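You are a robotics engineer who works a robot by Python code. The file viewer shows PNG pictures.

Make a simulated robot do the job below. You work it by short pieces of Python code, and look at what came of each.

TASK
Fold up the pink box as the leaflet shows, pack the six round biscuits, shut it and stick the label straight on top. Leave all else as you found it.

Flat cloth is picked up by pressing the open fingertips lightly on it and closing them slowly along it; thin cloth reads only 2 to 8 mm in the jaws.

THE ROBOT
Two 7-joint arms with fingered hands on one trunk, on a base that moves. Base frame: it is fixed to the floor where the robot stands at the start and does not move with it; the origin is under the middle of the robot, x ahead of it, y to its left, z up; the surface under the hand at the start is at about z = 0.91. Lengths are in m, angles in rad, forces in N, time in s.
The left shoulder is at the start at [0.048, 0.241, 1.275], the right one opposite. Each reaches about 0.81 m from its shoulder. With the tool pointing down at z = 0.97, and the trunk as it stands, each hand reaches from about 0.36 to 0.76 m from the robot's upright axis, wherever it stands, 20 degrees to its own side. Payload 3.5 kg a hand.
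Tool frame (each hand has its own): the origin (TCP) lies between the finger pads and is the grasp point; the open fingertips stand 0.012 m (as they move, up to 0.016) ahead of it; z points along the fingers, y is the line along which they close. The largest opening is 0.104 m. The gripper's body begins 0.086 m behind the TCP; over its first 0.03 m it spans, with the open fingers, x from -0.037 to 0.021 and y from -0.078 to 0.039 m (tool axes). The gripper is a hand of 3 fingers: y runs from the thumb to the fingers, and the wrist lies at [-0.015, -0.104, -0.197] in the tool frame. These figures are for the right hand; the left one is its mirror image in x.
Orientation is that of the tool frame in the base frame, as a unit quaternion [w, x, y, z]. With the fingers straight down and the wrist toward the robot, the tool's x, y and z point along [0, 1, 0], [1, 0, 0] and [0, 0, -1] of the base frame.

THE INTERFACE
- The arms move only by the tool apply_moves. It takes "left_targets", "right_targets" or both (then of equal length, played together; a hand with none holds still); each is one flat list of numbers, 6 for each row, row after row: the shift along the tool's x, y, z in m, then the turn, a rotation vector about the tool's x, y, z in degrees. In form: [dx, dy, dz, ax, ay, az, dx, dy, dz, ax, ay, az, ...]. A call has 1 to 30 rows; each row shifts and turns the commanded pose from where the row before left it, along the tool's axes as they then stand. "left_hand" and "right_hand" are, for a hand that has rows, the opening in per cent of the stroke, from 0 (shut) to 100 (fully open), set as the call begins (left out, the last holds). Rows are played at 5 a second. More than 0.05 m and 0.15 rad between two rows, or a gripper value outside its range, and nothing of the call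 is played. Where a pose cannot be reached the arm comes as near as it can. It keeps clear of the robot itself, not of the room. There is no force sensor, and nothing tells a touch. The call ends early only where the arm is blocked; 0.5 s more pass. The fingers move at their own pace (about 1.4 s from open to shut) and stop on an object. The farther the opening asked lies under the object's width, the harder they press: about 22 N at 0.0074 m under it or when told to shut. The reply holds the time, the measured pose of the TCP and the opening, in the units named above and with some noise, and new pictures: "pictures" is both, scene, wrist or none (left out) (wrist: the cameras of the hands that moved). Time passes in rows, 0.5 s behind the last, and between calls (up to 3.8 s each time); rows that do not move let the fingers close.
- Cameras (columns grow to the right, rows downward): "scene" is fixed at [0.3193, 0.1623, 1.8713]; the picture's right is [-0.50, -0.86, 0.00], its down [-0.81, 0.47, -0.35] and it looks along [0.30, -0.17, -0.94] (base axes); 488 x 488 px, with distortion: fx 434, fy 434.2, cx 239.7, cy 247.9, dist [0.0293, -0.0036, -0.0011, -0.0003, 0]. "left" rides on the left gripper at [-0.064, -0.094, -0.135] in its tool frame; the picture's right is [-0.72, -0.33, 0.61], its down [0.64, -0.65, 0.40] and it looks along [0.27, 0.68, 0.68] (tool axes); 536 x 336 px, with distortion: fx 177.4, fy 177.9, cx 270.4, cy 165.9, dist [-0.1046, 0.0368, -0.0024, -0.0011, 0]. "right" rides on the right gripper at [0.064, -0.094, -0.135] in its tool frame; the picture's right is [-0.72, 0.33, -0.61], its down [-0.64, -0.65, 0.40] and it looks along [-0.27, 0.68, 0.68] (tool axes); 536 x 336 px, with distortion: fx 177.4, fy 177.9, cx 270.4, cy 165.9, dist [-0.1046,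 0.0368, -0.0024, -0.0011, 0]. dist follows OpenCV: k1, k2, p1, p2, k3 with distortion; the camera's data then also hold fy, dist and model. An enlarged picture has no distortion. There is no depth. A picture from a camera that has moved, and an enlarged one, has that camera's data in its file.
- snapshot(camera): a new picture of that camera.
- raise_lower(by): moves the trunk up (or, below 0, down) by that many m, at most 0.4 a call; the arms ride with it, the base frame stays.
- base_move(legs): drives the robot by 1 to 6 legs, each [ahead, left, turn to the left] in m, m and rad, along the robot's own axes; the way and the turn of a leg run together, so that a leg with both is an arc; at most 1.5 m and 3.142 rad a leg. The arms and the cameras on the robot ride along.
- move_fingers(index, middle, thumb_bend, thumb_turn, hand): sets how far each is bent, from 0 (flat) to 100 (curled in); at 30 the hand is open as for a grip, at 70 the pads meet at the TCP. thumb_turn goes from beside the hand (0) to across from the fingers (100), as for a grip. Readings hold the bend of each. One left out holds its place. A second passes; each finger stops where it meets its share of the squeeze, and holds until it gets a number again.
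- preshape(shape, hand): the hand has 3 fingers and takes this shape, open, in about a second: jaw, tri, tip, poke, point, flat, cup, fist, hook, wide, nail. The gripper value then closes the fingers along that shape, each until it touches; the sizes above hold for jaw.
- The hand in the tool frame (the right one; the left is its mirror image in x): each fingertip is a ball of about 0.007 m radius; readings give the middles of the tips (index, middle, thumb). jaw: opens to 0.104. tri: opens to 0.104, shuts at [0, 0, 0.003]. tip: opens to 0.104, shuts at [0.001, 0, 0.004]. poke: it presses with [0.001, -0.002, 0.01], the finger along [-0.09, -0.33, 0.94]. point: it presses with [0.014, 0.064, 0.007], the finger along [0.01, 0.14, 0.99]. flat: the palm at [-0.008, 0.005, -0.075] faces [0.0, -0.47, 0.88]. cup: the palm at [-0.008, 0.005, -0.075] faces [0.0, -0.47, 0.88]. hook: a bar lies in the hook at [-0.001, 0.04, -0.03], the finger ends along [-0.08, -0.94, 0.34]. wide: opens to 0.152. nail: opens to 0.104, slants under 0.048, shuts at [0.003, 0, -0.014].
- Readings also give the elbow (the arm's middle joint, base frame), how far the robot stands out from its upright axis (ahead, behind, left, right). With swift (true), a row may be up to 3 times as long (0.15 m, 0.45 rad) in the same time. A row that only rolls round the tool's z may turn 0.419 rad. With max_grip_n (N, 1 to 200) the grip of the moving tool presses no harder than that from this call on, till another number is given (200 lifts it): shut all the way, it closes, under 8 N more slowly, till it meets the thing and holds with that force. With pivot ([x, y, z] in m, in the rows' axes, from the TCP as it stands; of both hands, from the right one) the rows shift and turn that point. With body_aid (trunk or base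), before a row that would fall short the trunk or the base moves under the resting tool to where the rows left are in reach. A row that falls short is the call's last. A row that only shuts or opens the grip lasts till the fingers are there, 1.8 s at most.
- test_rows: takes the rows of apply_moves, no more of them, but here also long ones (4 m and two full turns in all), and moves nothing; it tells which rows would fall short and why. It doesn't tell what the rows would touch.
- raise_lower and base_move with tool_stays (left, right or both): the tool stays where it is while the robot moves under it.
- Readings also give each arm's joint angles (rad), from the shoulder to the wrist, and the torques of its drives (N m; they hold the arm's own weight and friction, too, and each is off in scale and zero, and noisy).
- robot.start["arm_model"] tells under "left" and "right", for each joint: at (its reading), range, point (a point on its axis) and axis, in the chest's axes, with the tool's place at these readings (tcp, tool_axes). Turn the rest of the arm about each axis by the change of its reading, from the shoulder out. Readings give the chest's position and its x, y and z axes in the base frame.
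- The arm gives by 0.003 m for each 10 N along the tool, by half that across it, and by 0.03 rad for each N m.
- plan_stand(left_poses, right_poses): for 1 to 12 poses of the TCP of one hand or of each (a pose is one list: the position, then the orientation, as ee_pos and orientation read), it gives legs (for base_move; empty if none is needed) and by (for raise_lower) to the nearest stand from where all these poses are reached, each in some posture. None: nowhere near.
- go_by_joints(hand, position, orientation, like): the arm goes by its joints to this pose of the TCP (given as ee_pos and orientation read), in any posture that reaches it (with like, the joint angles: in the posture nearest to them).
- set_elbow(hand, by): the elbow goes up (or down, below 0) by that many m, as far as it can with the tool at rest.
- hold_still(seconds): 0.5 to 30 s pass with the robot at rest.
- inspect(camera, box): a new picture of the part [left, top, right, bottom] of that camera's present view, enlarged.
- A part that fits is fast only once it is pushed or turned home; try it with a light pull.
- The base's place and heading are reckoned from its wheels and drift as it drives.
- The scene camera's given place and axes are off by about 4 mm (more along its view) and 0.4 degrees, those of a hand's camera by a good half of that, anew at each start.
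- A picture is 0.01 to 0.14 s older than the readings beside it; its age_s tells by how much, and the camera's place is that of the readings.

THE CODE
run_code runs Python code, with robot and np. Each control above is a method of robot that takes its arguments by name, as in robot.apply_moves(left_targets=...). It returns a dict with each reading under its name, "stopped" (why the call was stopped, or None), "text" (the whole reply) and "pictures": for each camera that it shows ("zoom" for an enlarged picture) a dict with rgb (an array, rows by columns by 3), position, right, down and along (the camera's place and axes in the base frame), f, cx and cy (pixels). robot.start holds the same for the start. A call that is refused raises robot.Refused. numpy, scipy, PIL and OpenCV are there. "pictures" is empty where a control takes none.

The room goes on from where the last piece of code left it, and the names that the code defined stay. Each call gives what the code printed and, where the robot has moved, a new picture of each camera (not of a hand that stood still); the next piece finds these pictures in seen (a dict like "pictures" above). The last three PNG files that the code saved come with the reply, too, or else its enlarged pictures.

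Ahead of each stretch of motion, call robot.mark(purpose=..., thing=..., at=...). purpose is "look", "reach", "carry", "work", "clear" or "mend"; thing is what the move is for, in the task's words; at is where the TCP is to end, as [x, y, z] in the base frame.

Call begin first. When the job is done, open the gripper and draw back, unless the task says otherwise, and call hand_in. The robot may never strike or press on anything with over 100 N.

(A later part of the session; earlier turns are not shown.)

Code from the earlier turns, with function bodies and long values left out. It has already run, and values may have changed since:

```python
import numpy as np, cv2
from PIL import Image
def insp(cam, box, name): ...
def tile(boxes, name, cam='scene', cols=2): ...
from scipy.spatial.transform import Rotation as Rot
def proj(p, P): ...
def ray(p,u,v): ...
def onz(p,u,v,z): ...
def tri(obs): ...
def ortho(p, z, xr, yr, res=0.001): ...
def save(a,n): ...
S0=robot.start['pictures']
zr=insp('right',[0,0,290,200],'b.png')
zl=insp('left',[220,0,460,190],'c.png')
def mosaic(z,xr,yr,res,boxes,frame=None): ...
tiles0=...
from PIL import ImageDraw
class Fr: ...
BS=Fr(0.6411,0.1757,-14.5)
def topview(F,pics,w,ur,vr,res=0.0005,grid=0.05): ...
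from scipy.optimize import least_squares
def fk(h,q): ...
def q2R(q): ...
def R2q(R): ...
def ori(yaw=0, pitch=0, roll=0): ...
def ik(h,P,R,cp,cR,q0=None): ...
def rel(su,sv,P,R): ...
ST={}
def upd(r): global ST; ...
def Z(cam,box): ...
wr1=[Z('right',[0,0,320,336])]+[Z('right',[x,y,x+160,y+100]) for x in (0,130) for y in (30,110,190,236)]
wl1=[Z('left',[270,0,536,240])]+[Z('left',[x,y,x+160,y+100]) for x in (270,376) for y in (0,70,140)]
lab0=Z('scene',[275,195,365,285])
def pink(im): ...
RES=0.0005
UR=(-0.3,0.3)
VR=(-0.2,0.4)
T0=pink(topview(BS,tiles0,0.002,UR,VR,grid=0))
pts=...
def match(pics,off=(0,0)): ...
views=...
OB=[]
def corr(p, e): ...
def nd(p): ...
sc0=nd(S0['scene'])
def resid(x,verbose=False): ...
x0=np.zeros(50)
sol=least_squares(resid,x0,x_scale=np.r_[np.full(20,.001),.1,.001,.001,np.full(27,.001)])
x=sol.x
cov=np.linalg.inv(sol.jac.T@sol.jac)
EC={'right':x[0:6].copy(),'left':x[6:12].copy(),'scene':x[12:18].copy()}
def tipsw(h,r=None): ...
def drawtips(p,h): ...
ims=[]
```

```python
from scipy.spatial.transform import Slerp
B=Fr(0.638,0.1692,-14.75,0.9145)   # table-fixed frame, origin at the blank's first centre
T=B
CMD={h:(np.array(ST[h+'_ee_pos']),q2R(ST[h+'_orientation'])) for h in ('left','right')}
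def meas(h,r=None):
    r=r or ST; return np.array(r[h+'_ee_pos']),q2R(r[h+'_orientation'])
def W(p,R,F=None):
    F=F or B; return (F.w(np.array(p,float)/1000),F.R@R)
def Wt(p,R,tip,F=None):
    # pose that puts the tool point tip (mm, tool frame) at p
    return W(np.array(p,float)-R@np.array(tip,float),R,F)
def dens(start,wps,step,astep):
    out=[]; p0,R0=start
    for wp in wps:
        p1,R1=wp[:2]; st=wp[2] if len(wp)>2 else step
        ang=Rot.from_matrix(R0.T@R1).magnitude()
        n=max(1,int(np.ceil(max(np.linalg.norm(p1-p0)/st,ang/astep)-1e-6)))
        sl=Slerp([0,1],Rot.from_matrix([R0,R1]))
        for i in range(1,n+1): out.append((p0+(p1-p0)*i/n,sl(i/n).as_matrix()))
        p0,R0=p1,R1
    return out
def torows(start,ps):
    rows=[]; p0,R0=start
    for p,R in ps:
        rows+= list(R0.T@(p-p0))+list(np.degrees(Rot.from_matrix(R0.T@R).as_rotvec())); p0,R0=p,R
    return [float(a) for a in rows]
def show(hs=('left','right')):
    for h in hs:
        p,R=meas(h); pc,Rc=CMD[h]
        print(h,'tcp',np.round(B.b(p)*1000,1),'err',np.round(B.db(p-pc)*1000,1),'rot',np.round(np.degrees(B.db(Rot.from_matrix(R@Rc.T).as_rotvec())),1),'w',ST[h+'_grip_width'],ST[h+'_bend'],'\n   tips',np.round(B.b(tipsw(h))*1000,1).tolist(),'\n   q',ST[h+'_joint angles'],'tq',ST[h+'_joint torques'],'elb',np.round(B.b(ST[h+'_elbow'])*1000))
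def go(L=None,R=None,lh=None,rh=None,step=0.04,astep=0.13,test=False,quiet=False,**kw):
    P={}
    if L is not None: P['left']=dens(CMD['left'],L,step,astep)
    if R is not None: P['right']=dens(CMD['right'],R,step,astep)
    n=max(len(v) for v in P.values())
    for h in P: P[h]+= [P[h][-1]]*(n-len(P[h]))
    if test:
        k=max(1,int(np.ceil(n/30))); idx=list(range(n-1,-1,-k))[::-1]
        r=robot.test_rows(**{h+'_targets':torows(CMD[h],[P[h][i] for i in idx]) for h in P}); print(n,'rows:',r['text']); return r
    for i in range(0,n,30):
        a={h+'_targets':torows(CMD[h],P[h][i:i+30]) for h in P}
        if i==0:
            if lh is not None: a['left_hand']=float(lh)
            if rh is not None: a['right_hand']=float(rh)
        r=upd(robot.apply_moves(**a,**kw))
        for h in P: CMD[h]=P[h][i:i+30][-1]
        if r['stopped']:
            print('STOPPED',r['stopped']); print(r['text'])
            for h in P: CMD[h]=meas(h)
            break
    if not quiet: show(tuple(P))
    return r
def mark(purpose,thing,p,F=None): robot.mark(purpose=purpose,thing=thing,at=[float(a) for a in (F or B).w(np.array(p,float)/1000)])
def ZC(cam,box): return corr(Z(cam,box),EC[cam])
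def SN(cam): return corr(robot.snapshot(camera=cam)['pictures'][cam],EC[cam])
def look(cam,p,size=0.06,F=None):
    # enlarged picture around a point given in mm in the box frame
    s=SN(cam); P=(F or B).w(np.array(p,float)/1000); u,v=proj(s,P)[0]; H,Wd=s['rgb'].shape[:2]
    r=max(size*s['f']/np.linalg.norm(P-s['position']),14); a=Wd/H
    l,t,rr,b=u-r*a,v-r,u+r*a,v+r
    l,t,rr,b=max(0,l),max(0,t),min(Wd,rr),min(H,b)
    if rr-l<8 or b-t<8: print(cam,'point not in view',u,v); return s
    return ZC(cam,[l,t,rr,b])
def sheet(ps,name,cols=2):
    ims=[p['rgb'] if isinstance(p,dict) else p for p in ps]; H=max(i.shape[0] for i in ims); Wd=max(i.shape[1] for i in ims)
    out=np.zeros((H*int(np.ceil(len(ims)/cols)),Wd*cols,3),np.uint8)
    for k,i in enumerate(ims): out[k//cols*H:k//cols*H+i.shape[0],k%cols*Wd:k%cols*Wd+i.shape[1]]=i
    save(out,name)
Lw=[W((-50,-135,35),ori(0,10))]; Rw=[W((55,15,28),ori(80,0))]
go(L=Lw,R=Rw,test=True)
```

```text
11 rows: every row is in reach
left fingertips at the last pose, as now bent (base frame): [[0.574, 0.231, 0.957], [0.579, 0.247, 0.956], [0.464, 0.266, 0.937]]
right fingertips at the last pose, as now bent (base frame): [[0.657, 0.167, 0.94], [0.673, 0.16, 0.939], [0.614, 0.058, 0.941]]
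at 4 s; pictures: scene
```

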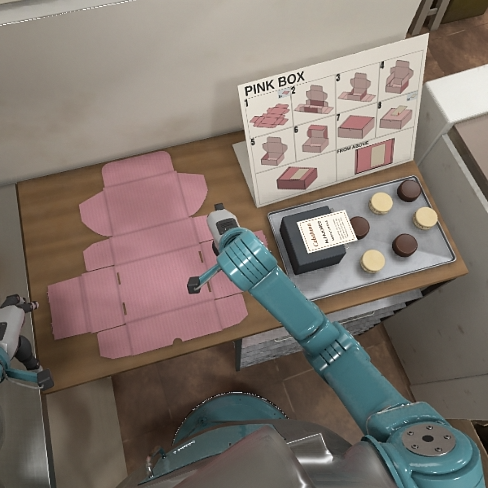

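```python
mark('reach','pink box front wall',(-50,-135,35))
r=upd(robot.preshape(shape='nail',hand='left')); print(r['left_fingertips'],r['left_bend'])
def lin(h,wp,n):
    return [(p,R,1) for p,R in dens(CMD[h],[wp],np.linalg.norm(wp[0]-CMD[h][0])/n+1e-7,10)]
r=go(L=lin('left',Lw[0],11),R=Rw,lh=35,rh=0)
print(r['left_fingertips'],r['right_fingertips'])
tl=B.b(tipsw('left'))*1000; tr=B.b(tipsw('right'))*1000
sheet([drawtips(look('left',tl[2],0.03),'left'),drawtips(look('right',tl[2],0.05),'left'),drawtips(look('left',tr[2],0.05),'right'),drawtips(look('right',tr[2],0.03),'right')],'a.png')
```

```text
[[0.0, 0.0563, 0.0037], [0.0088, -0.0034, -0.0428], [0.0008, -0.0592, 0.0024]] [31.0, 90.0, 30.0, 97.0]
left tcp [ -50.2 -135.3   35.8] err [-0.2 -0.3  0.8] rot [ 0.1 -0.1  0.1] w 0.0357 [67.0, 93.0, 47.0, 100.0] 
   tips [[-48.8, -113.5, 53.3], [-59.6, -147.7, 81.4], [-49.0, -163.4, 44.8]] 
   q [-0.019, 0.314, -0.819, 2.3, -0.456, -1.471, 0.824] tq [2.82, -0.96, 1.86, 3.07, -0.54, 0.76, 0.19] elb [-274. -433.  119.]
right tcp [55.6 15.4 30.8] err [0.6 0.4 2.8] rot [0.  0.  0.2] w 0.0297 [57.0, 62.0, 57.0, 100.0] 
   tips [[31.7, 13.7, 26.5], [40.3, 29.2, 26.7], [80.3, 11.7, 28.5]] 
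   q [0.782, 0.183, -0.759, 1.293, 1.044, -1.271, -0.777] tq [15.88, -1.71, 2.97, 3.18, 0.29, 0.3, 0.01] elb [ 315. -219.  202.]
[[-0.0015, 0.0246, -0.0134], [0.0094, -0.0042, -0.0471], [-0.0011, -0.026, -0.0138]] [[0.0057, 0.0233, 0.0043], [-0.011, 0.0175, 0.0041], [-0.0006, -0.0249, 0.0023]]
at 8 s; pictures: scene, right, left, a.png
```

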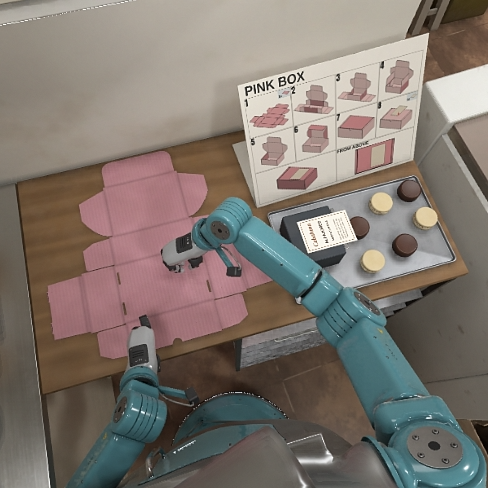

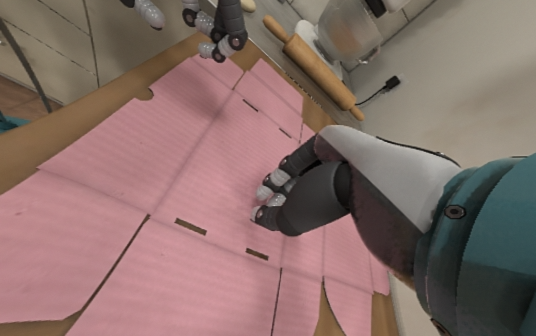

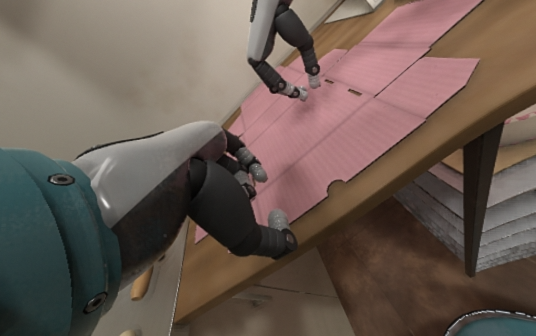

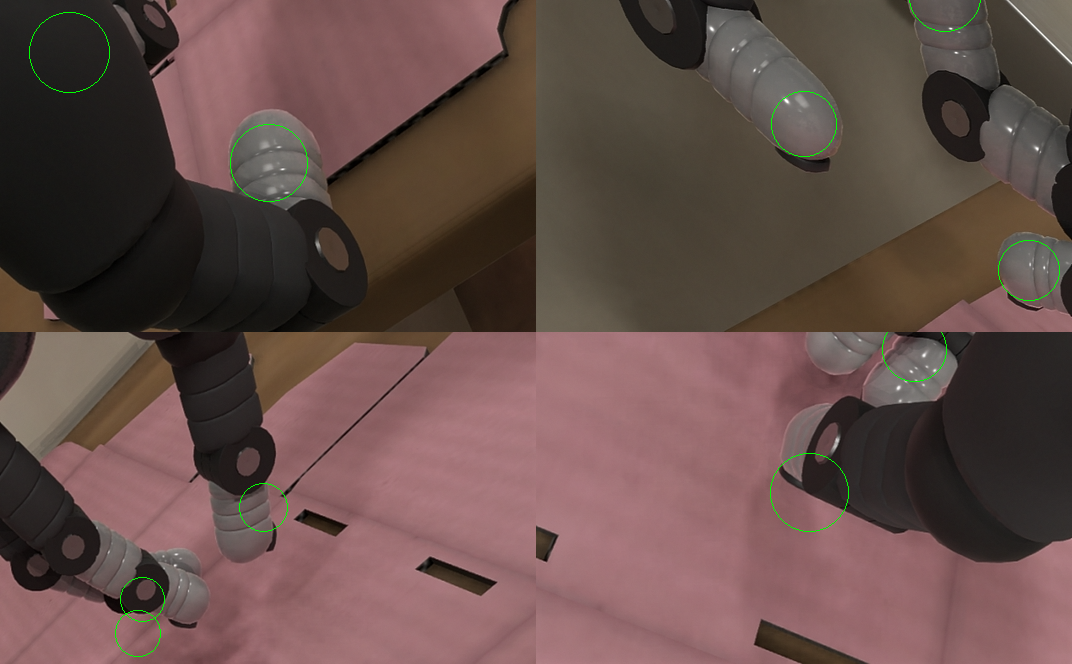

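```python
def refresh():
    r=robot.snapshot(camera='scene')
    if 'left_ee_pos' in r: upd(r)
    else: print(r.keys())
refresh(); show(); print(ST['left_fingertips'],ST['right_fingertips'])
tl=B.b(tipsw('left'))*1000; tr=B.b(tipsw('right'))*1000
pa=look('right',tl[2],0.035); pb=look('right',tl[0],0.035); pc=look('left',tr[2],0.04); pd=look('left',tl[0],0.03)
sheet([drawtips(pa,'left'),drawtips(pb,'left'),drawtips(pc,'right'),drawtips(pd,'left')],'a.png')
print(B.b(pa['position']))
```

```text
dict_keys(['stopped', 'text', 'taken', 'pictures'])
left tcp [ -50.2 -135.3   35.8] err [-0.2 -0.3  0.8] rot [ 0.1 -0.1  0.1] w 0.0357 [67.0, 93.0, 47.0, 100.0] 
   tips [[-48.8, -113.5, 53.3], [-59.6, -147.7, 81.4], [-49.0, -163.4, 44.8]] 
   q [-0.019, 0.314, -0.819, 2.3, -0.456, -1.471, 0.824] tq [2.82, -0.96, 1.86, 3.07, -0.54, 0.76, 0.19] elb [-274. -433.  119.]
right tcp [55.6 15.4 30.8] err [0.6 0.4 2.8] rot [0.  0.  0.2] w 0.0297 [57.0, 62.0, 57.0, 100.0] 
   tips [[31.7, 13.7, 26.5], [40.3, 29.2, 26.7], [80.3, 11.7, 28.5]] 
   q [0.782, 0.183, -0.759, 1.293, 1.044, -1.271, -0.777] tq [15.88, -1.71, 2.97, 3.18, 0.29, 0.3, 0.01] elb [ 315. -219.  202.]
[[-0.0015, 0.0246, -0.0134], [0.0094, -0.0042, -0.0471], [-0.0011, -0.026, -0.0138]] [[0.0057, 0.0233, 0.0043], [-0.011, 0.0175, 0.0041], [-0.0006, -0.0249, 0.0023]]
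[ 0.1381 -0.0664  0.1659]
at 8 s; pictures: a.png
```

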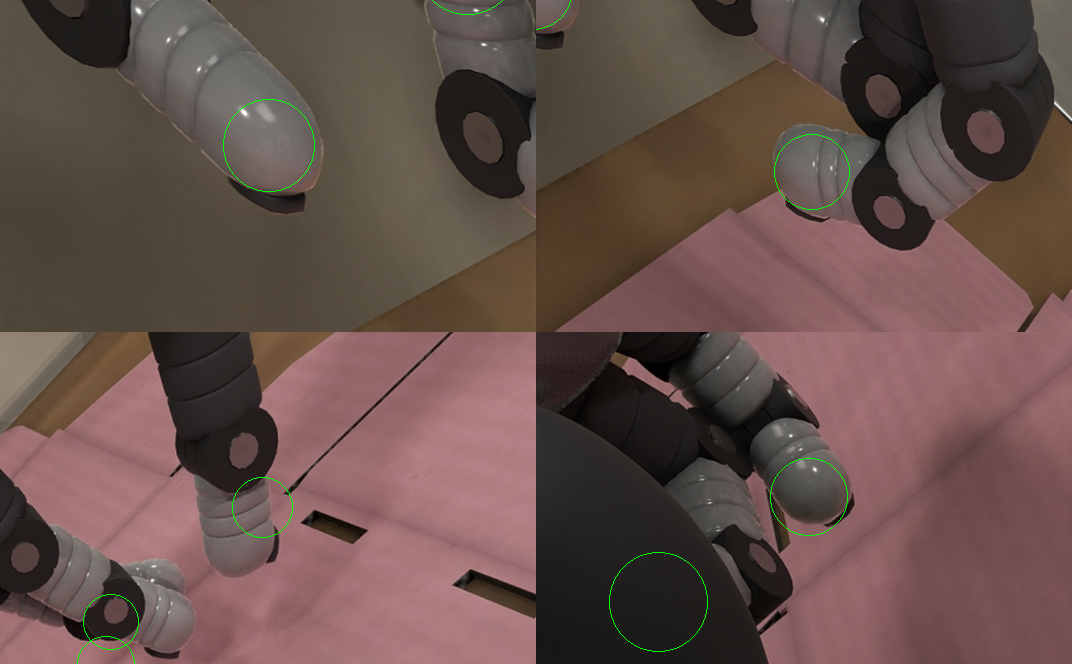

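```python
def refresh(t=0.5): upd(robot.hold_still(seconds=t))
def up(cam,p,size=0.05,F=None,N=500,tips=()):
    # upright virtual view centred on p (mm, box frame), half width size (m)
    P=(F or B).w(np.array(p,float)/1000); z=look(cam,p,size*1.35,F); s=SN(cam)
    a=P-z['position']; d=np.linalg.norm(a); a/=d
    upv=np.array([0,0,1.]) if cam!='scene' else (F or B).dw([0,1,0])
    rt=np.cross(a,upv); rt/=np.linalg.norm(rt); dn=np.cross(a,rt); f=N/2*d/size
    v=dict(position=z['position'],right=rt,down=dn,along=a,f=f,cx=N/2,cy=N/2)
    X,Y=np.meshgrid(np.arange(N),np.arange(N)); D=a+((X-N/2)/f)[...,None]*rt+((Y-N/2)/f)[...,None]*dn
    out=np.zeros((N,N,3),np.uint8)
    for src in (s,z):
        uv=proj(src,z['position']+D.reshape(-1,3)).reshape(N,N,2).astype(np.float32); h,w=src['rgb'].shape[:2]
        m=(uv[...,0]>1)&(uv[...,0]<w-2)&(uv[...,1]>1)&(uv[...,1]<h-2)
        out[m]=cv2.remap(src['rgb'],uv[...,0],uv[...,1],cv2.INTER_CUBIC)[m]
    v['rgb']=out
    for h in tips: v['rgb']=drawtips(v,h)
    return v
def onplane(p,u,v,axis,val,F=None):
    F=F or B; o,d=ray(p,u,v); o=F.b(o); d=F.db(d); return np.round((o+d*(val/1000-o[axis])/d[axis])*1000,1)
refresh(); show(); print(ST['left_fingertips'],ST['right_fingertips'])
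tl=B.b(tipsw('left'))*1000; tr=B.b(tipsw('right'))*1000
pa=up('right',tl[2],0.04,tips=['left']); pb=up('right',tl[0],0.04,tips=['left']); pc=up('left',tr[2]+[-15,0,15],0.06,tips=['right']); pd=up('left',tl[2],0.04,tips=['left'])
sheet([pa,pb,pc,pd],'a.png')
```

```text
left tcp [ -50.5 -135.3   35.9] err [-0.5 -0.3  0.9] rot [-0.1 -0.1  0.1] w 0.0357 [67.0, 93.0, 47.0, 100.0] 
   tips [[-49.1, -113.4, 53.3], [-60.0, -147.6, 81.6], [-49.4, -163.3, 45.0]] 
   q [-0.019, 0.316, -0.817, 2.302, -0.452, -1.47, 0.822] tq [3.16, -1.13, 1.88, 3.13, -0.62, 0.67, 0.12] elb [-274. -433.  119.]
right tcp [55.6 15.4 30.6] err [0.6 0.4 2.6] rot [0.1 0.  0. ] w 0.0 [70.0, 71.0, 70.0, 100.0] 
   tips [[50.4, 9.8, 26.6], [54.2, 26.9, 27.2], [61.4, 13.8, 26.8]] 
   q [0.78, 0.183, -0.759, 1.295, 1.042, -1.271, -0.773] tq [15.85, -1.28, 2.85, 3.67, 0.33, 0.28, 0.02] elb [ 315. -219.  202.]
[[-0.0015, 0.0246, -0.0134], [0.0094, -0.0042, -0.0471], [-0.0011, -0.026, -0.0138]] [[0.0064, 0.0042, 0.004], [-0.0111, 0.0034, 0.0034], [0.0005, -0.006, 0.0038]]
at 9 s; pictures: scene, a.png
```

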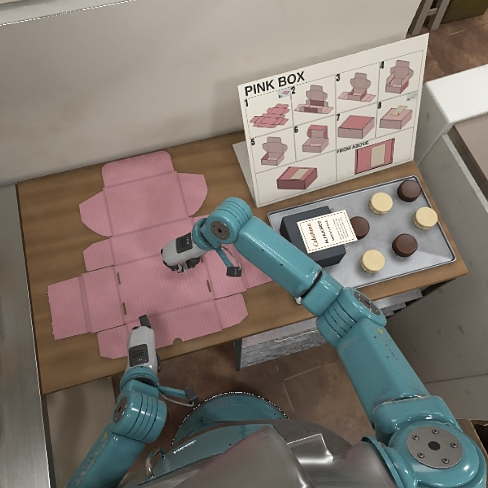

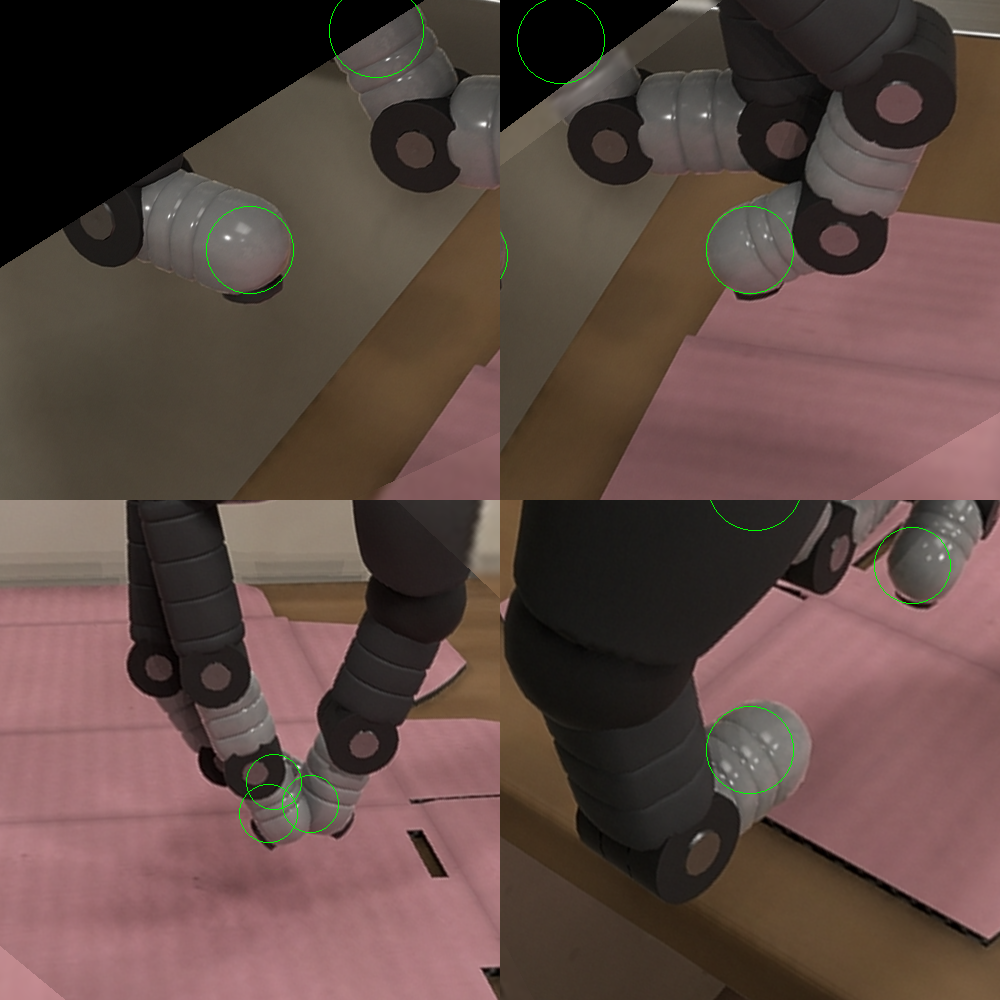

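```python
print('thumb joint',onplane(pa,97,222,0,-41),'ball',onplane(pa,250,250,0,-49.4),'nail front',onplane(pa,280,284,0,-49.4),'nail low',onplane(pa,250,303,0,-45))
print('index dip',onplane(pb,339,240,0,-41),'pip',onplane(pb,399,102,0,-41),'ball',onplane(pb,250,250,0,-49.4))
TH=np.array([-1.1,-26.0,-13.8])   # left thumb ball, nail shape at 35 %
mark('reach','pink box base panel',(55,15,12))
r=go(L=[Wt((-50,-152,15),ori(0,4),TH)],R=[W((55,15,28-18.5),ori(80,0))],step=0.01)
pa=up('right',(-50,-147,8),0.03,tips=['left']); pc=up('left',(55,15,8),0.04,tips=['right']); pd=up('left',(-50,-147,8),0.04,tips=['left'])
sheet([pa,pc,pd],'a.png')
```

```text
thumb joint [ -41.  -186.7   48.3] ball [ -49.4 -163.3   45. ] nail front [ -49.4 -157.9   40.2] nail low [ -45.  -161.    38.1]
index dip [-41.  -97.6  61.9] pip [-41.  -89.8  85.3] ball [ -49.4 -113.5   53.1]
left tcp [ -50.5 -125.1    4.2] err [0.6 0.  1.2] rot [-0.1  0.   0. ] w 0.0357 [67.0, 93.0, 47.0, 100.0] 
   tips [[-49.0, -101.5, 19.3], [-59.9, -132.5, 50.9], [-49.4, -152.0, 16.2]] 
   q [0.031, 0.302, -0.775, 2.185, -0.321, -1.463, 0.813] tq [3.79, -0.86, 1.88, 2.92, -0.64, 0.68, 0.2] elb [-272. -417.  118.]
right tcp [55.4 15.5 11.2] err [0.4 0.5 1.7] rot [0.1 0.  0. ] w 0.0 [71.0, 72.0, 72.0, 100.0] 
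   tips [[52.5, 9.4, 8.1], [57.2, 26.3, 9.1], [58.5, 15.5, 10.1]] 
   q [0.764, 0.173, -0.764, 1.248, 1.038, -1.232, -0.813] tq [15.58, -1.41, 3.02, 3.45, 0.3, 0.24, 0.04] elb [ 313. -220.  198.]
at 10 s; pictures: scene, right, left, a.png
```

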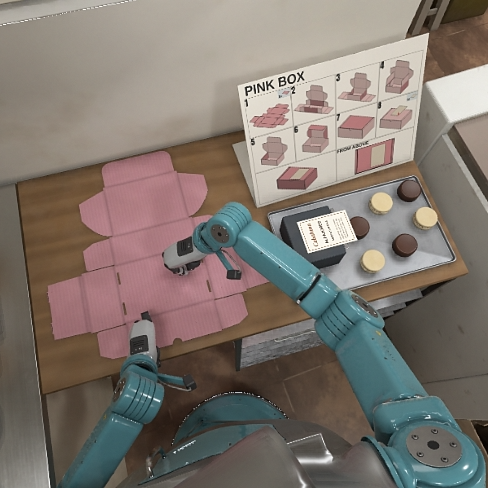

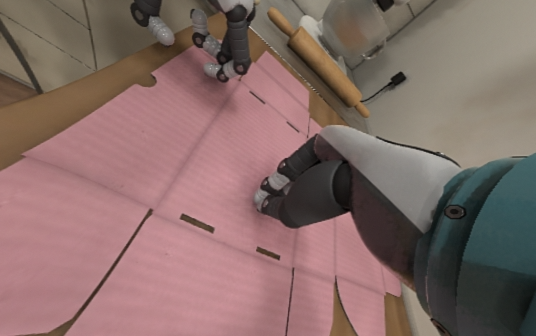

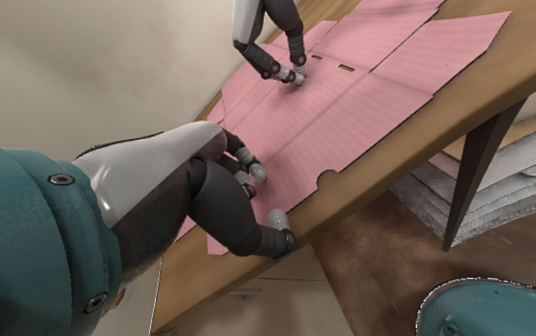

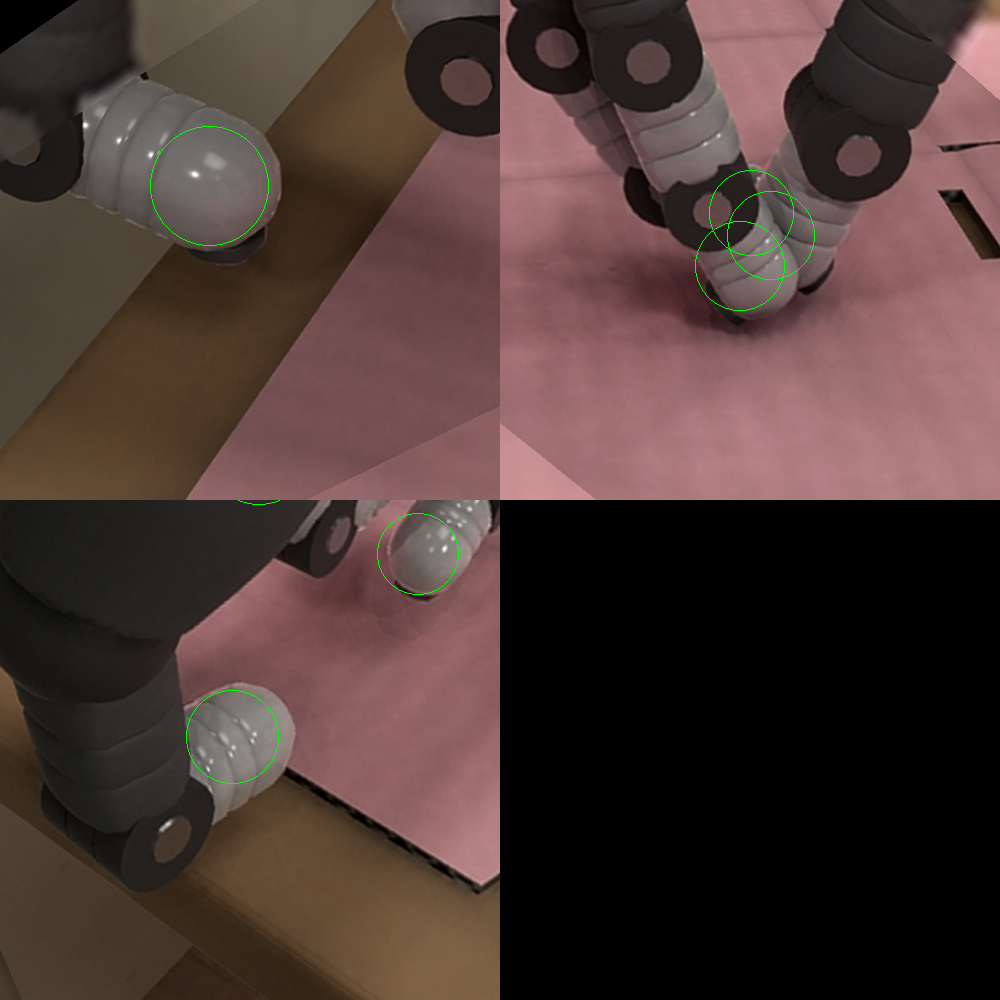

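```python
wr2=[robot.snapshot(camera='right')['pictures']['right']]+[Z('right',[x,y,x+160,y+100]) for x in (0,120,250) for y in (20,100,180,236)]
wl2=[robot.snapshot(camera='left')['pictures']['left']]+[Z('left',[x,y,x+160,y+100]) for x in (150,270,376) for y in (0,80,160)]
for cam,pics in (('right',wr2),('left',wl2)):
    m=match(pics,(18,-4)); print(cam,[(tuple(int(1000*a) for a in x[0]),tuple(map(float,x[2]))) for x in m]); OB.append((cam,2,pics[0],m))
sheet([topview(B,[corr(p,EC['right']) for p in wr2],0.0018,(-0.3,0.3),(-0.2,0.3),res=0.0006),topview(B,[corr(p,EC['left']) for p in wl2],0.0018,(-0.3,0.3),(-0.2,0.3),res=0.0006)],'a.png',cols=1)
```

```text
right [((-97, 36), (3.5, 4.5)), ((-97, -36), (3.6, 3.2)), ((97, 36), (6.5, 3.8)), ((97, -36), (6.4, 2.8)), ((0, -135), (4.9, 2.0)), ((92, 275), (7.6, 9.0)), ((-254, 63), (0.6, 5.3)), ((-254, -63), (0.7, 3.4)), ((-170, 72), (2.2, 5.2))]
left [((97, -36), (10.1, 1.4)), ((0, -135), (7.9, 1.1)), ((-165, -124), (4.1, 2.5)), ((165, -124), (10.8, 0.0)), ((165, 124), (11.8, 2.6)), ((-92, 275), (10.2, 7.0)), ((92, 275), (11.8, 3.1)), ((170, -72), (10.3, 0.3)), ((170, 72), (11.5, 1.7))]
at 10 s; pictures: a.png
```

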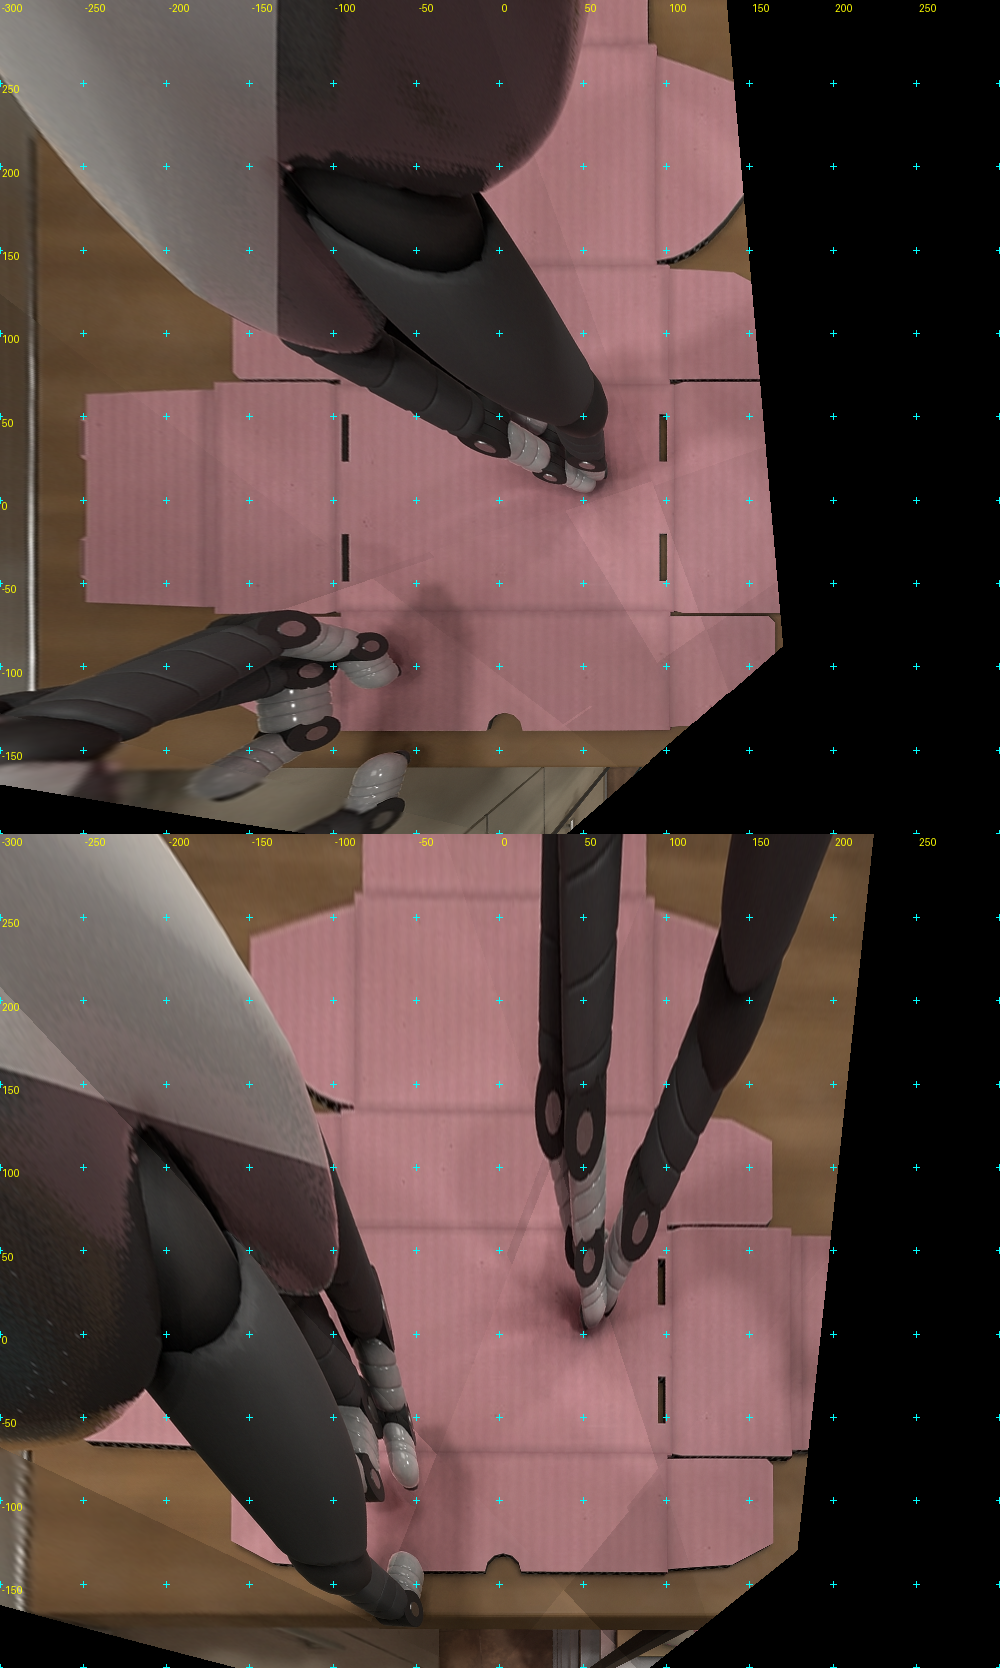

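```python
OB[2]=(OB[2][0],OB[2][1],OB[2][2],[a for a in OB[2][3] if a[2][0]>2])
for i in range(len(OB)): OB[i]=OB[i][:3]+([(a[0],a[1],(9,9)) for a in OB[i][3]],)
x0=np.r_[x,np.zeros(12)]
sol=least_squares(resid,x0,x_scale=np.r_[np.full(20,.001),.1,.001,.001,np.full(39,.001)]); x=sol.x; resid(x,True)
cov=np.linalg.inv(sol.jac.T@sol.jac); print(x[:26]); print(np.sqrt(np.diag(cov))[:26]); print(B.b([x[18],x[19],x[21]])*1000)
```

```text
[0.58, 0.78, 0.57, 0.96, 0.81, 0.85, 0.69, 0.92, 0.72, 0.4, 1.22, 0.98, 0.1]
[ -0.0005  -0.0013   0.0001   0.0004  -0.0028   0.0011  -0.0017   0.0008   0.0018  -0.001   -0.      -0.0019   0.004   -0.0022  -0.0019   0.0004   0.002
   0.0033   0.6404   0.1695 -14.7095   0.9142   1.0004  -0.0016  -0.0001   0.0015]
[0.0007 0.0006 0.0007 0.0011 0.0009 0.0011 0.0008 0.0007 0.0008 0.0011 0.0009 0.0011 0.0014 0.0012 0.0018 0.001  0.0013 0.0014 0.0005 0.0005 0.0852 0.0011
 0.0019 0.0005 0.0005 0.001 ]
[-0.9165  2.2903 -0.3402]
at 10 s; pictures: none, as the robot has not moved
```

```python
EC={'right':x[0:6].copy(),'left':x[6:12].copy(),'scene':x[12:18].copy()}
B=Fr(0.6404,0.1695,-14.71,0.9125); T=B
def sh(h,d,R=None):
    p,Rr=CMD[h]; return (p+B.dw(np.array(d,float)/1000),Rr if R is None else B.R@R)
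show()
mark('work','pink box front wall',(-50,-125,0))
r=go(L=[sh('left',(0,1,-10))],R=[sh('right',(0,0,-2.5))],step=0.005)
pa=up('right',(-50,-147,8),0.03,tips=['left']); pc=up('left',(55,15,8),0.04,tips=['right']); pd=up('left',(-50,-147,8),0.04,tips=['left'])
sheet([pa,pc,pd],'a.png')
```

```text
left tcp [ -49.7 -127.3    6.2] err [0.6 0.  1.2] rot [-0.1  0.   0. ] w 0.0357 [67.0, 93.0, 47.0, 100.0] 
   tips [[-48.2, -103.7, 21.3], [-59.1, -134.7, 52.9], [-48.6, -154.2, 18.2]] 
   q [0.031, 0.302, -0.775, 2.185, -0.321, -1.463, 0.813] tq [3.79, -0.86, 1.88, 2.92, -0.64, 0.68, 0.2] elb [-271. -419.  120.]
right tcp [56.3 13.2 13.2] err [0.4 0.5 1.7] rot [0.1 0.  0. ] w 0.0 [71.0, 72.0, 72.0, 100.0] 
   tips [[53.4, 7.1, 10.1], [58.1, 24.0, 11.1], [59.4, 13.2, 12.1]] 
   q [0.764, 0.173, -0.764, 1.248, 1.038, -1.232, -0.813] tq [15.58, -1.41, 3.02, 3.45, 0.3, 0.24, 0.04] elb [ 314. -223.  200.]
left tcp [ -51.7 -126.9   -4.8] err [-1.4 -0.6  0.2] rot [-0.1  0.   0.1] w 0.0357 [67.0, 93.0, 47.0, 100.0] 
   tips [[-50.2, -103.3, 10.3], [-61.1, -134.3, 41.9], [-50.5, -153.8, 7.2]] 
   q [0.023, 0.307, -0.775, 2.155, -0.326, -1.426, 0.826] tq [3.76, -0.68, 2.09, 2.95, -0.48, 0.72, 0.19] elb [-273. -421.  120.]
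right tcp [55.3 12.8 11.3] err [-0.6  0.   2.3] rot [0.1 0.1 0. ] w 0.0 [71.0, 72.0, 72.0, 100.0] 
   tips [[52.4, 6.2, 8.5], [57.1, 23.5, 9.2], [58.1, 14.0, 8.8]] 
   q [0.764, 0.171, -0.764, 1.243, 1.04, -1.229, -0.819] tq [13.34, -0.86, 2.26, 2.66, 0.14, 0.14, -0.03] elb [ 314. -223.  200.]
at 11 s; pictures: scene, left, a.png
```

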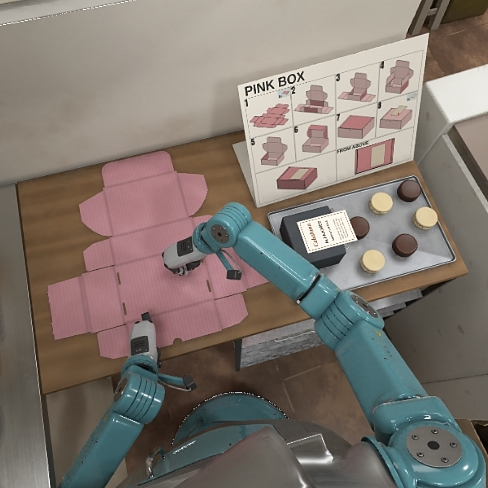

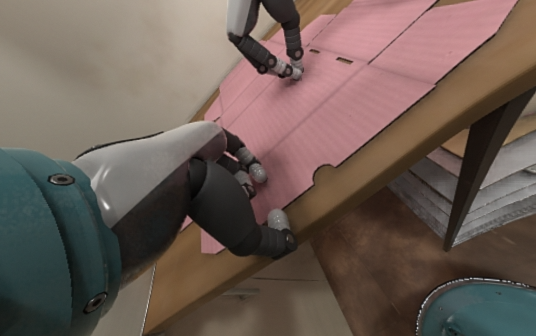

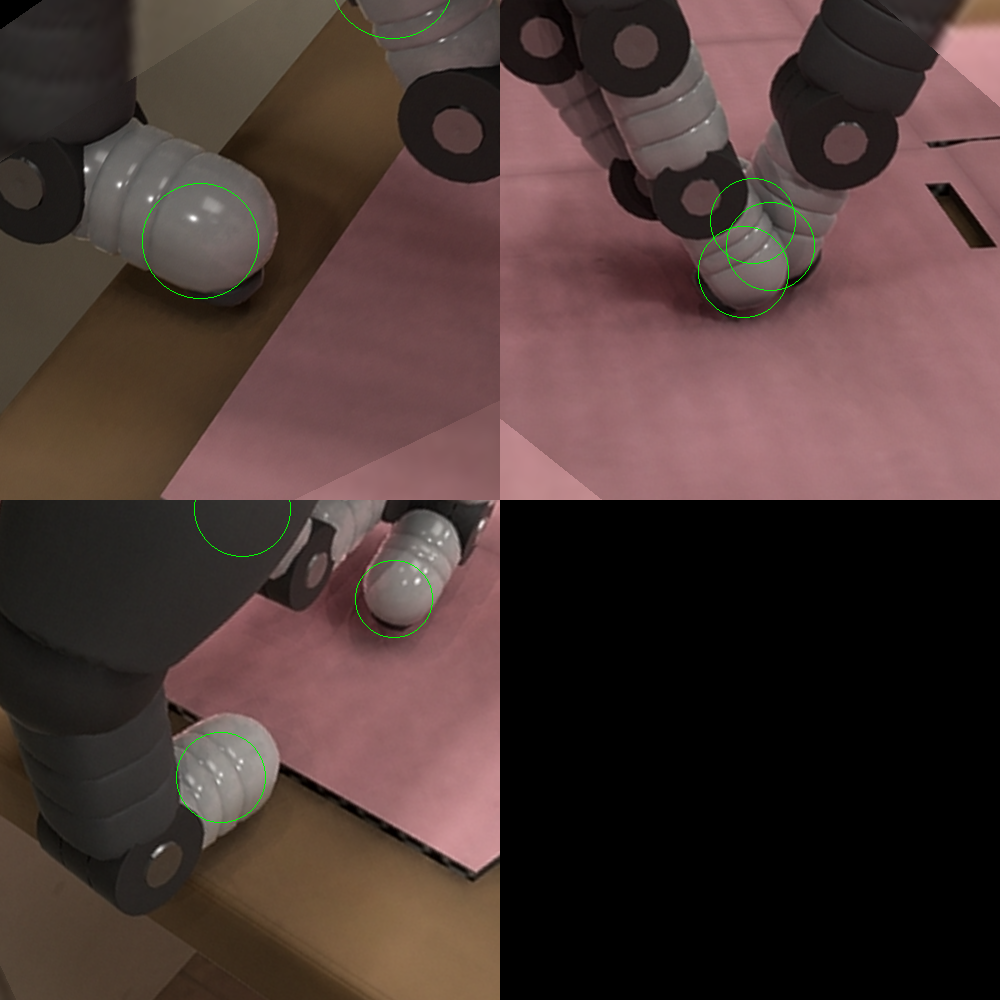

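```python
def force(h,ref,r=None):
    # force on the hand (box frame, N) from the change of the joint torques against ref
    r=r or ST; q=np.array(r[h+'_joint angles']); cR=np.array(r['chest axes']).T
    p,_,_=fk(h,q); J=np.stack([(fk(h,q+1e-4*np.eye(7)[i])[0]-p)/1e-4 for i in range(7)],1)
    dt=np.array(r[h+'_joint torques'])-np.array(ref[h+'_joint torques']); w=1/np.array([.4,.4,.25,.25,.1,.08,.08])
    F=np.linalg.lstsq(J.T*w[:,None],-dt*w,rcond=None)[0]
    return np.round(B.db(cR@F),1)
ref=ST
r=go(L=[sh('left',(0,0,-1.5))],step=0.005); print(force('left',ref))
pa=up('right',(-50,-147,5),0.02,tips=['left']); pd=up('left',(-50,-147,8),0.04,tips=['left'])
sheet([pa,pd],'a.png')
```

```text
left tcp [ -50.3 -126.3   -6.8] err [ 0.   0.  -0.3] rot [-0.1  0.   0.1] w 0.0357 [67.0, 93.0, 47.0, 100.0] 
   tips [[-48.8, -102.7, 8.3], [-59.7, -133.7, 39.9], [-49.1, -153.2, 5.2]] 
   q [0.021, 0.307, -0.775, 2.154, -0.328, -1.422, 0.827] tq [3.34, -0.51, 1.7, 2.66, -0.66, 0.74, 0.21] elb [-273. -421.  120.]
[-0.  -0.5  0.8]
at 11 s; pictures: scene, a.png
```

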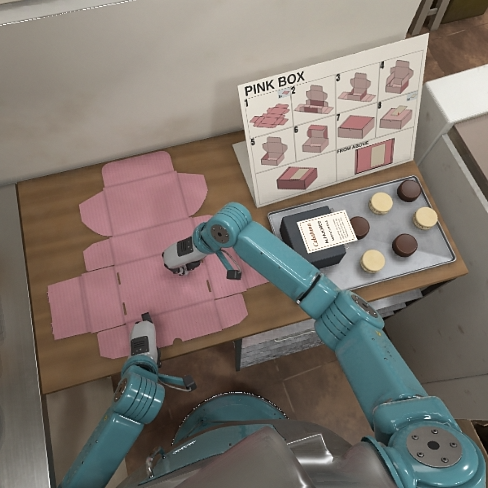

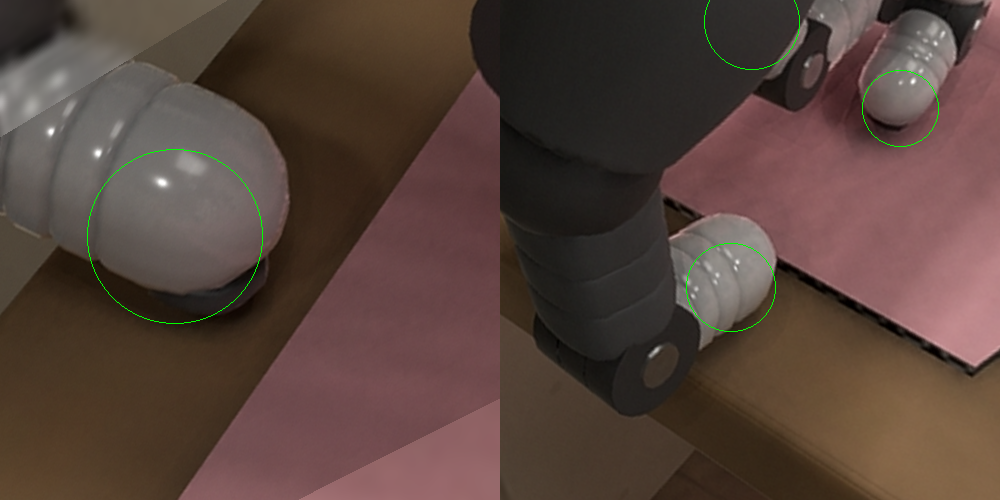

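```python
now=Z('left',[150+0,160,310,260]); old=wl2[3]
print(old['cx'],now['cx'],old['cy'],now['cy'])
a=old['rgb'];b=now['rgb']
sheet([a,b,np.stack([a[...,1],b[...,1],b[...,1]],-1)],'a.png')
print(ST['left_fingertips'])
```

```text
403.7 403.7 18.4 18.4
[[-0.0015, 0.0246, -0.0134], [0.0094, -0.0042, -0.0471], [-0.0011, -0.026, -0.0138]]
at 11 s; pictures: a.png
```

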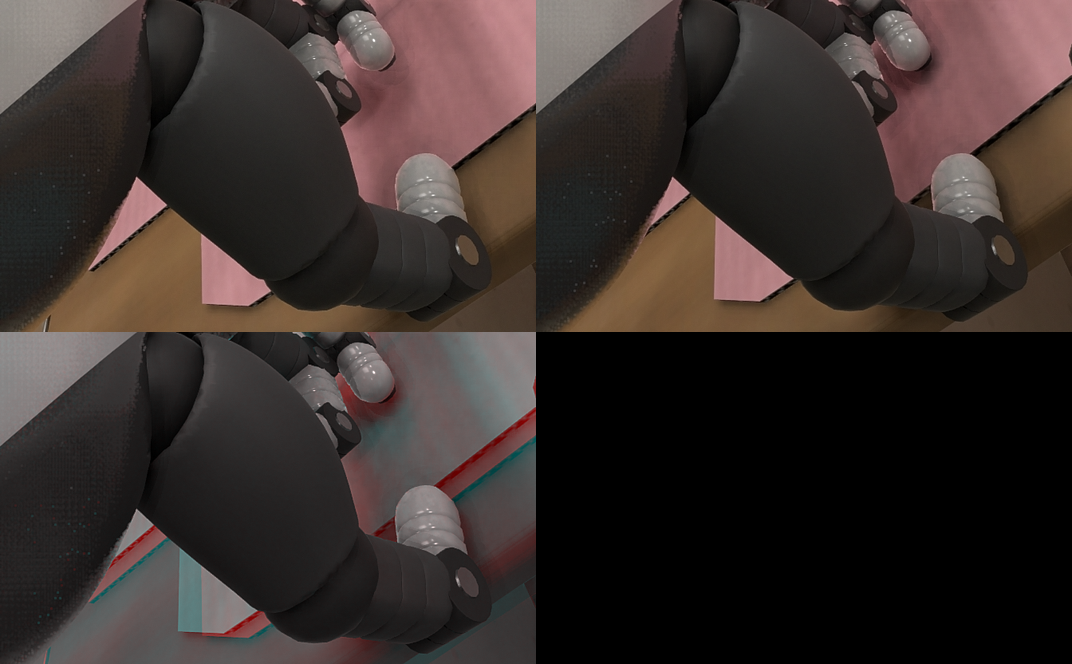

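```python
for i in range(3):
    r=go(L=[sh('left',(0,0,-1.3))],step=0.005); F=force('left',ref); print(F)
    if F[2]>2.2: break
pa=up('right',(-50,-147,5),0.02,tips=['left']); pd=up('left',(-50,-137,8),0.05,tips=['left'])
sheet([pa,pd],'a.png')
```

```text
left tcp [ -51.2 -127.1   -7.2] err [-0.9 -0.8  0.6] rot [-0.1  0.   0.1] w 0.0357 [67.0, 93.0, 47.0, 100.0] 
   tips [[-49.7, -103.4, 7.9], [-60.6, -134.5, 39.5], [-50.1, -154.0, 4.8]] 
   q [0.019, 0.309, -0.775, 2.15, -0.33, -1.419, 0.829] tq [3.45, -0.7, 1.74, 2.91, -0.61, 0.67, 0.14] elb [-272. -422.  118.]
[ 0.2  0.4 -0.2]
left tcp [ -51.9 -126.5   -7.1] err [-1.6 -0.2  2. ] rot [0.1 0.  0.1] w 0.036 [67.0, 93.0, 47.0, 100.0] 
   tips [[-50.4, -102.9, 8.0], [-61.2, -134.1, 39.6], [-50.7, -153.4, 4.8]] 
   q [0.021, 0.307, -0.775, 2.147, -0.33, -1.415, 0.831] tq [3.84, -1.44, 1.94, 2.91, -0.38, 0.66, 0.2] elb [-271. -422.  119.]
[-0.2  0.5 -0.1]
left tcp [ -51.5 -126.5   -7.4] err [-1.2 -0.2  3. ] rot [ 0.2 -0.2  0. ] w 0.0362 [67.0, 93.0, 47.0, 100.0] 
   tips [[-50.0, -103.0, 7.8], [-61.0, -134.1, 39.2], [-50.4, -153.5, 4.5]] 
   q [0.019, 0.307, -0.775, 2.147, -0.33, -1.412, 0.833] tq [2.65, -0.3, 1.69, 2.08, -0.28, 0.29, 0.17] elb [-269. -424.  122.]
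[0.6 1.2 1.9]
at 13 s; pictures: scene, a.png
```

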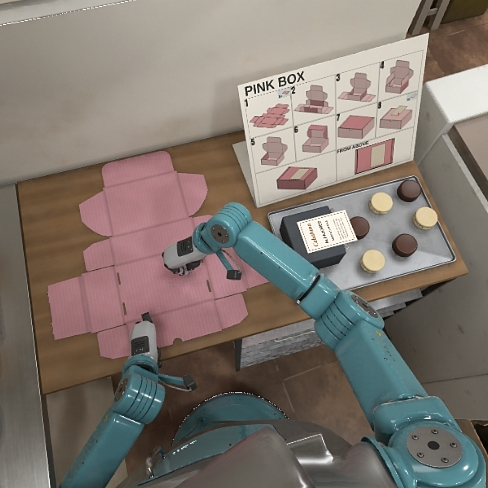

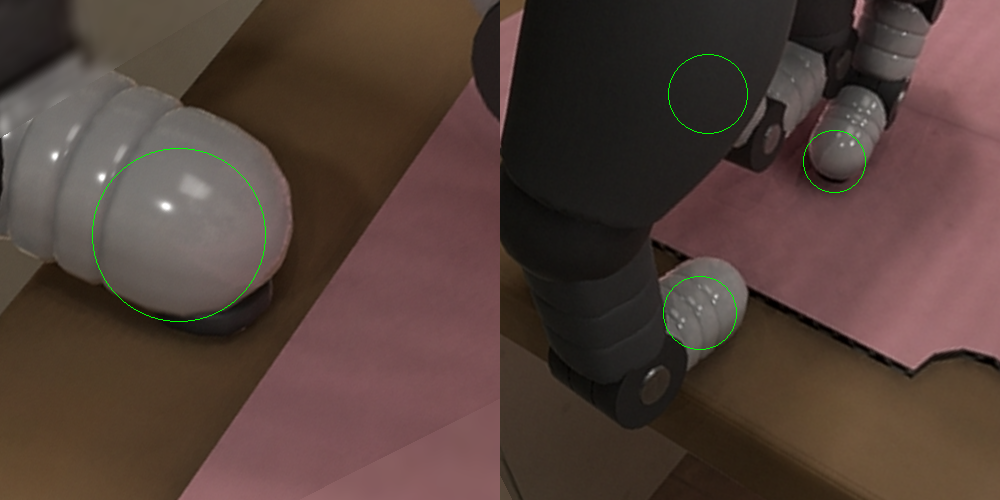

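```python
print(ST['left_fingertips']); ref2=ST
r=go(L=[sh('left',(0,10,0.7))],step=0.003); print(force('left',ref),ST['left_fingertips'])
pa=up('right',(-50,-142,5),0.02,tips=['left']); pd=up('left',(-30,-137,4),0.05,tips=['left'])
sheet([pa,pd,topview(B,[look('scene',(0,0,0),0.28)],0.0,(-0.28,0.28),(-0.2,0.36),res=0.0011)],'a.png')
```

```text
[[-0.0015, 0.0246, -0.0134], [0.0094, -0.0042, -0.0471], [-0.0011, -0.026, -0.0138]]
left tcp [ -50.8 -118.2   -7. ] err [-0.5 -1.9  2.7] rot [ 0.1 -0.1 -0. ] w 0.0364 [66.0, 93.0, 44.0, 100.0] 
   tips [[-50.2, -94.2, 8.8], [-60.3, -125.7, 39.7], [-50.0, -146.2, 4.7]] 
   q [0.042, 0.298, -0.764, 2.126, -0.311, -1.412, 0.82] tq [4.48, -0.86, 2.6, 1.88, -0.61, 0.92, 0.18] elb [-269. -416.  120.]
[-0.6 -3.6  3.5] [[-0.0006, 0.025, -0.014], [0.0094, -0.0042, -0.0471], [-0.0008, -0.0271, -0.0137]]
at 14 s; pictures: scene, left, a.png
```

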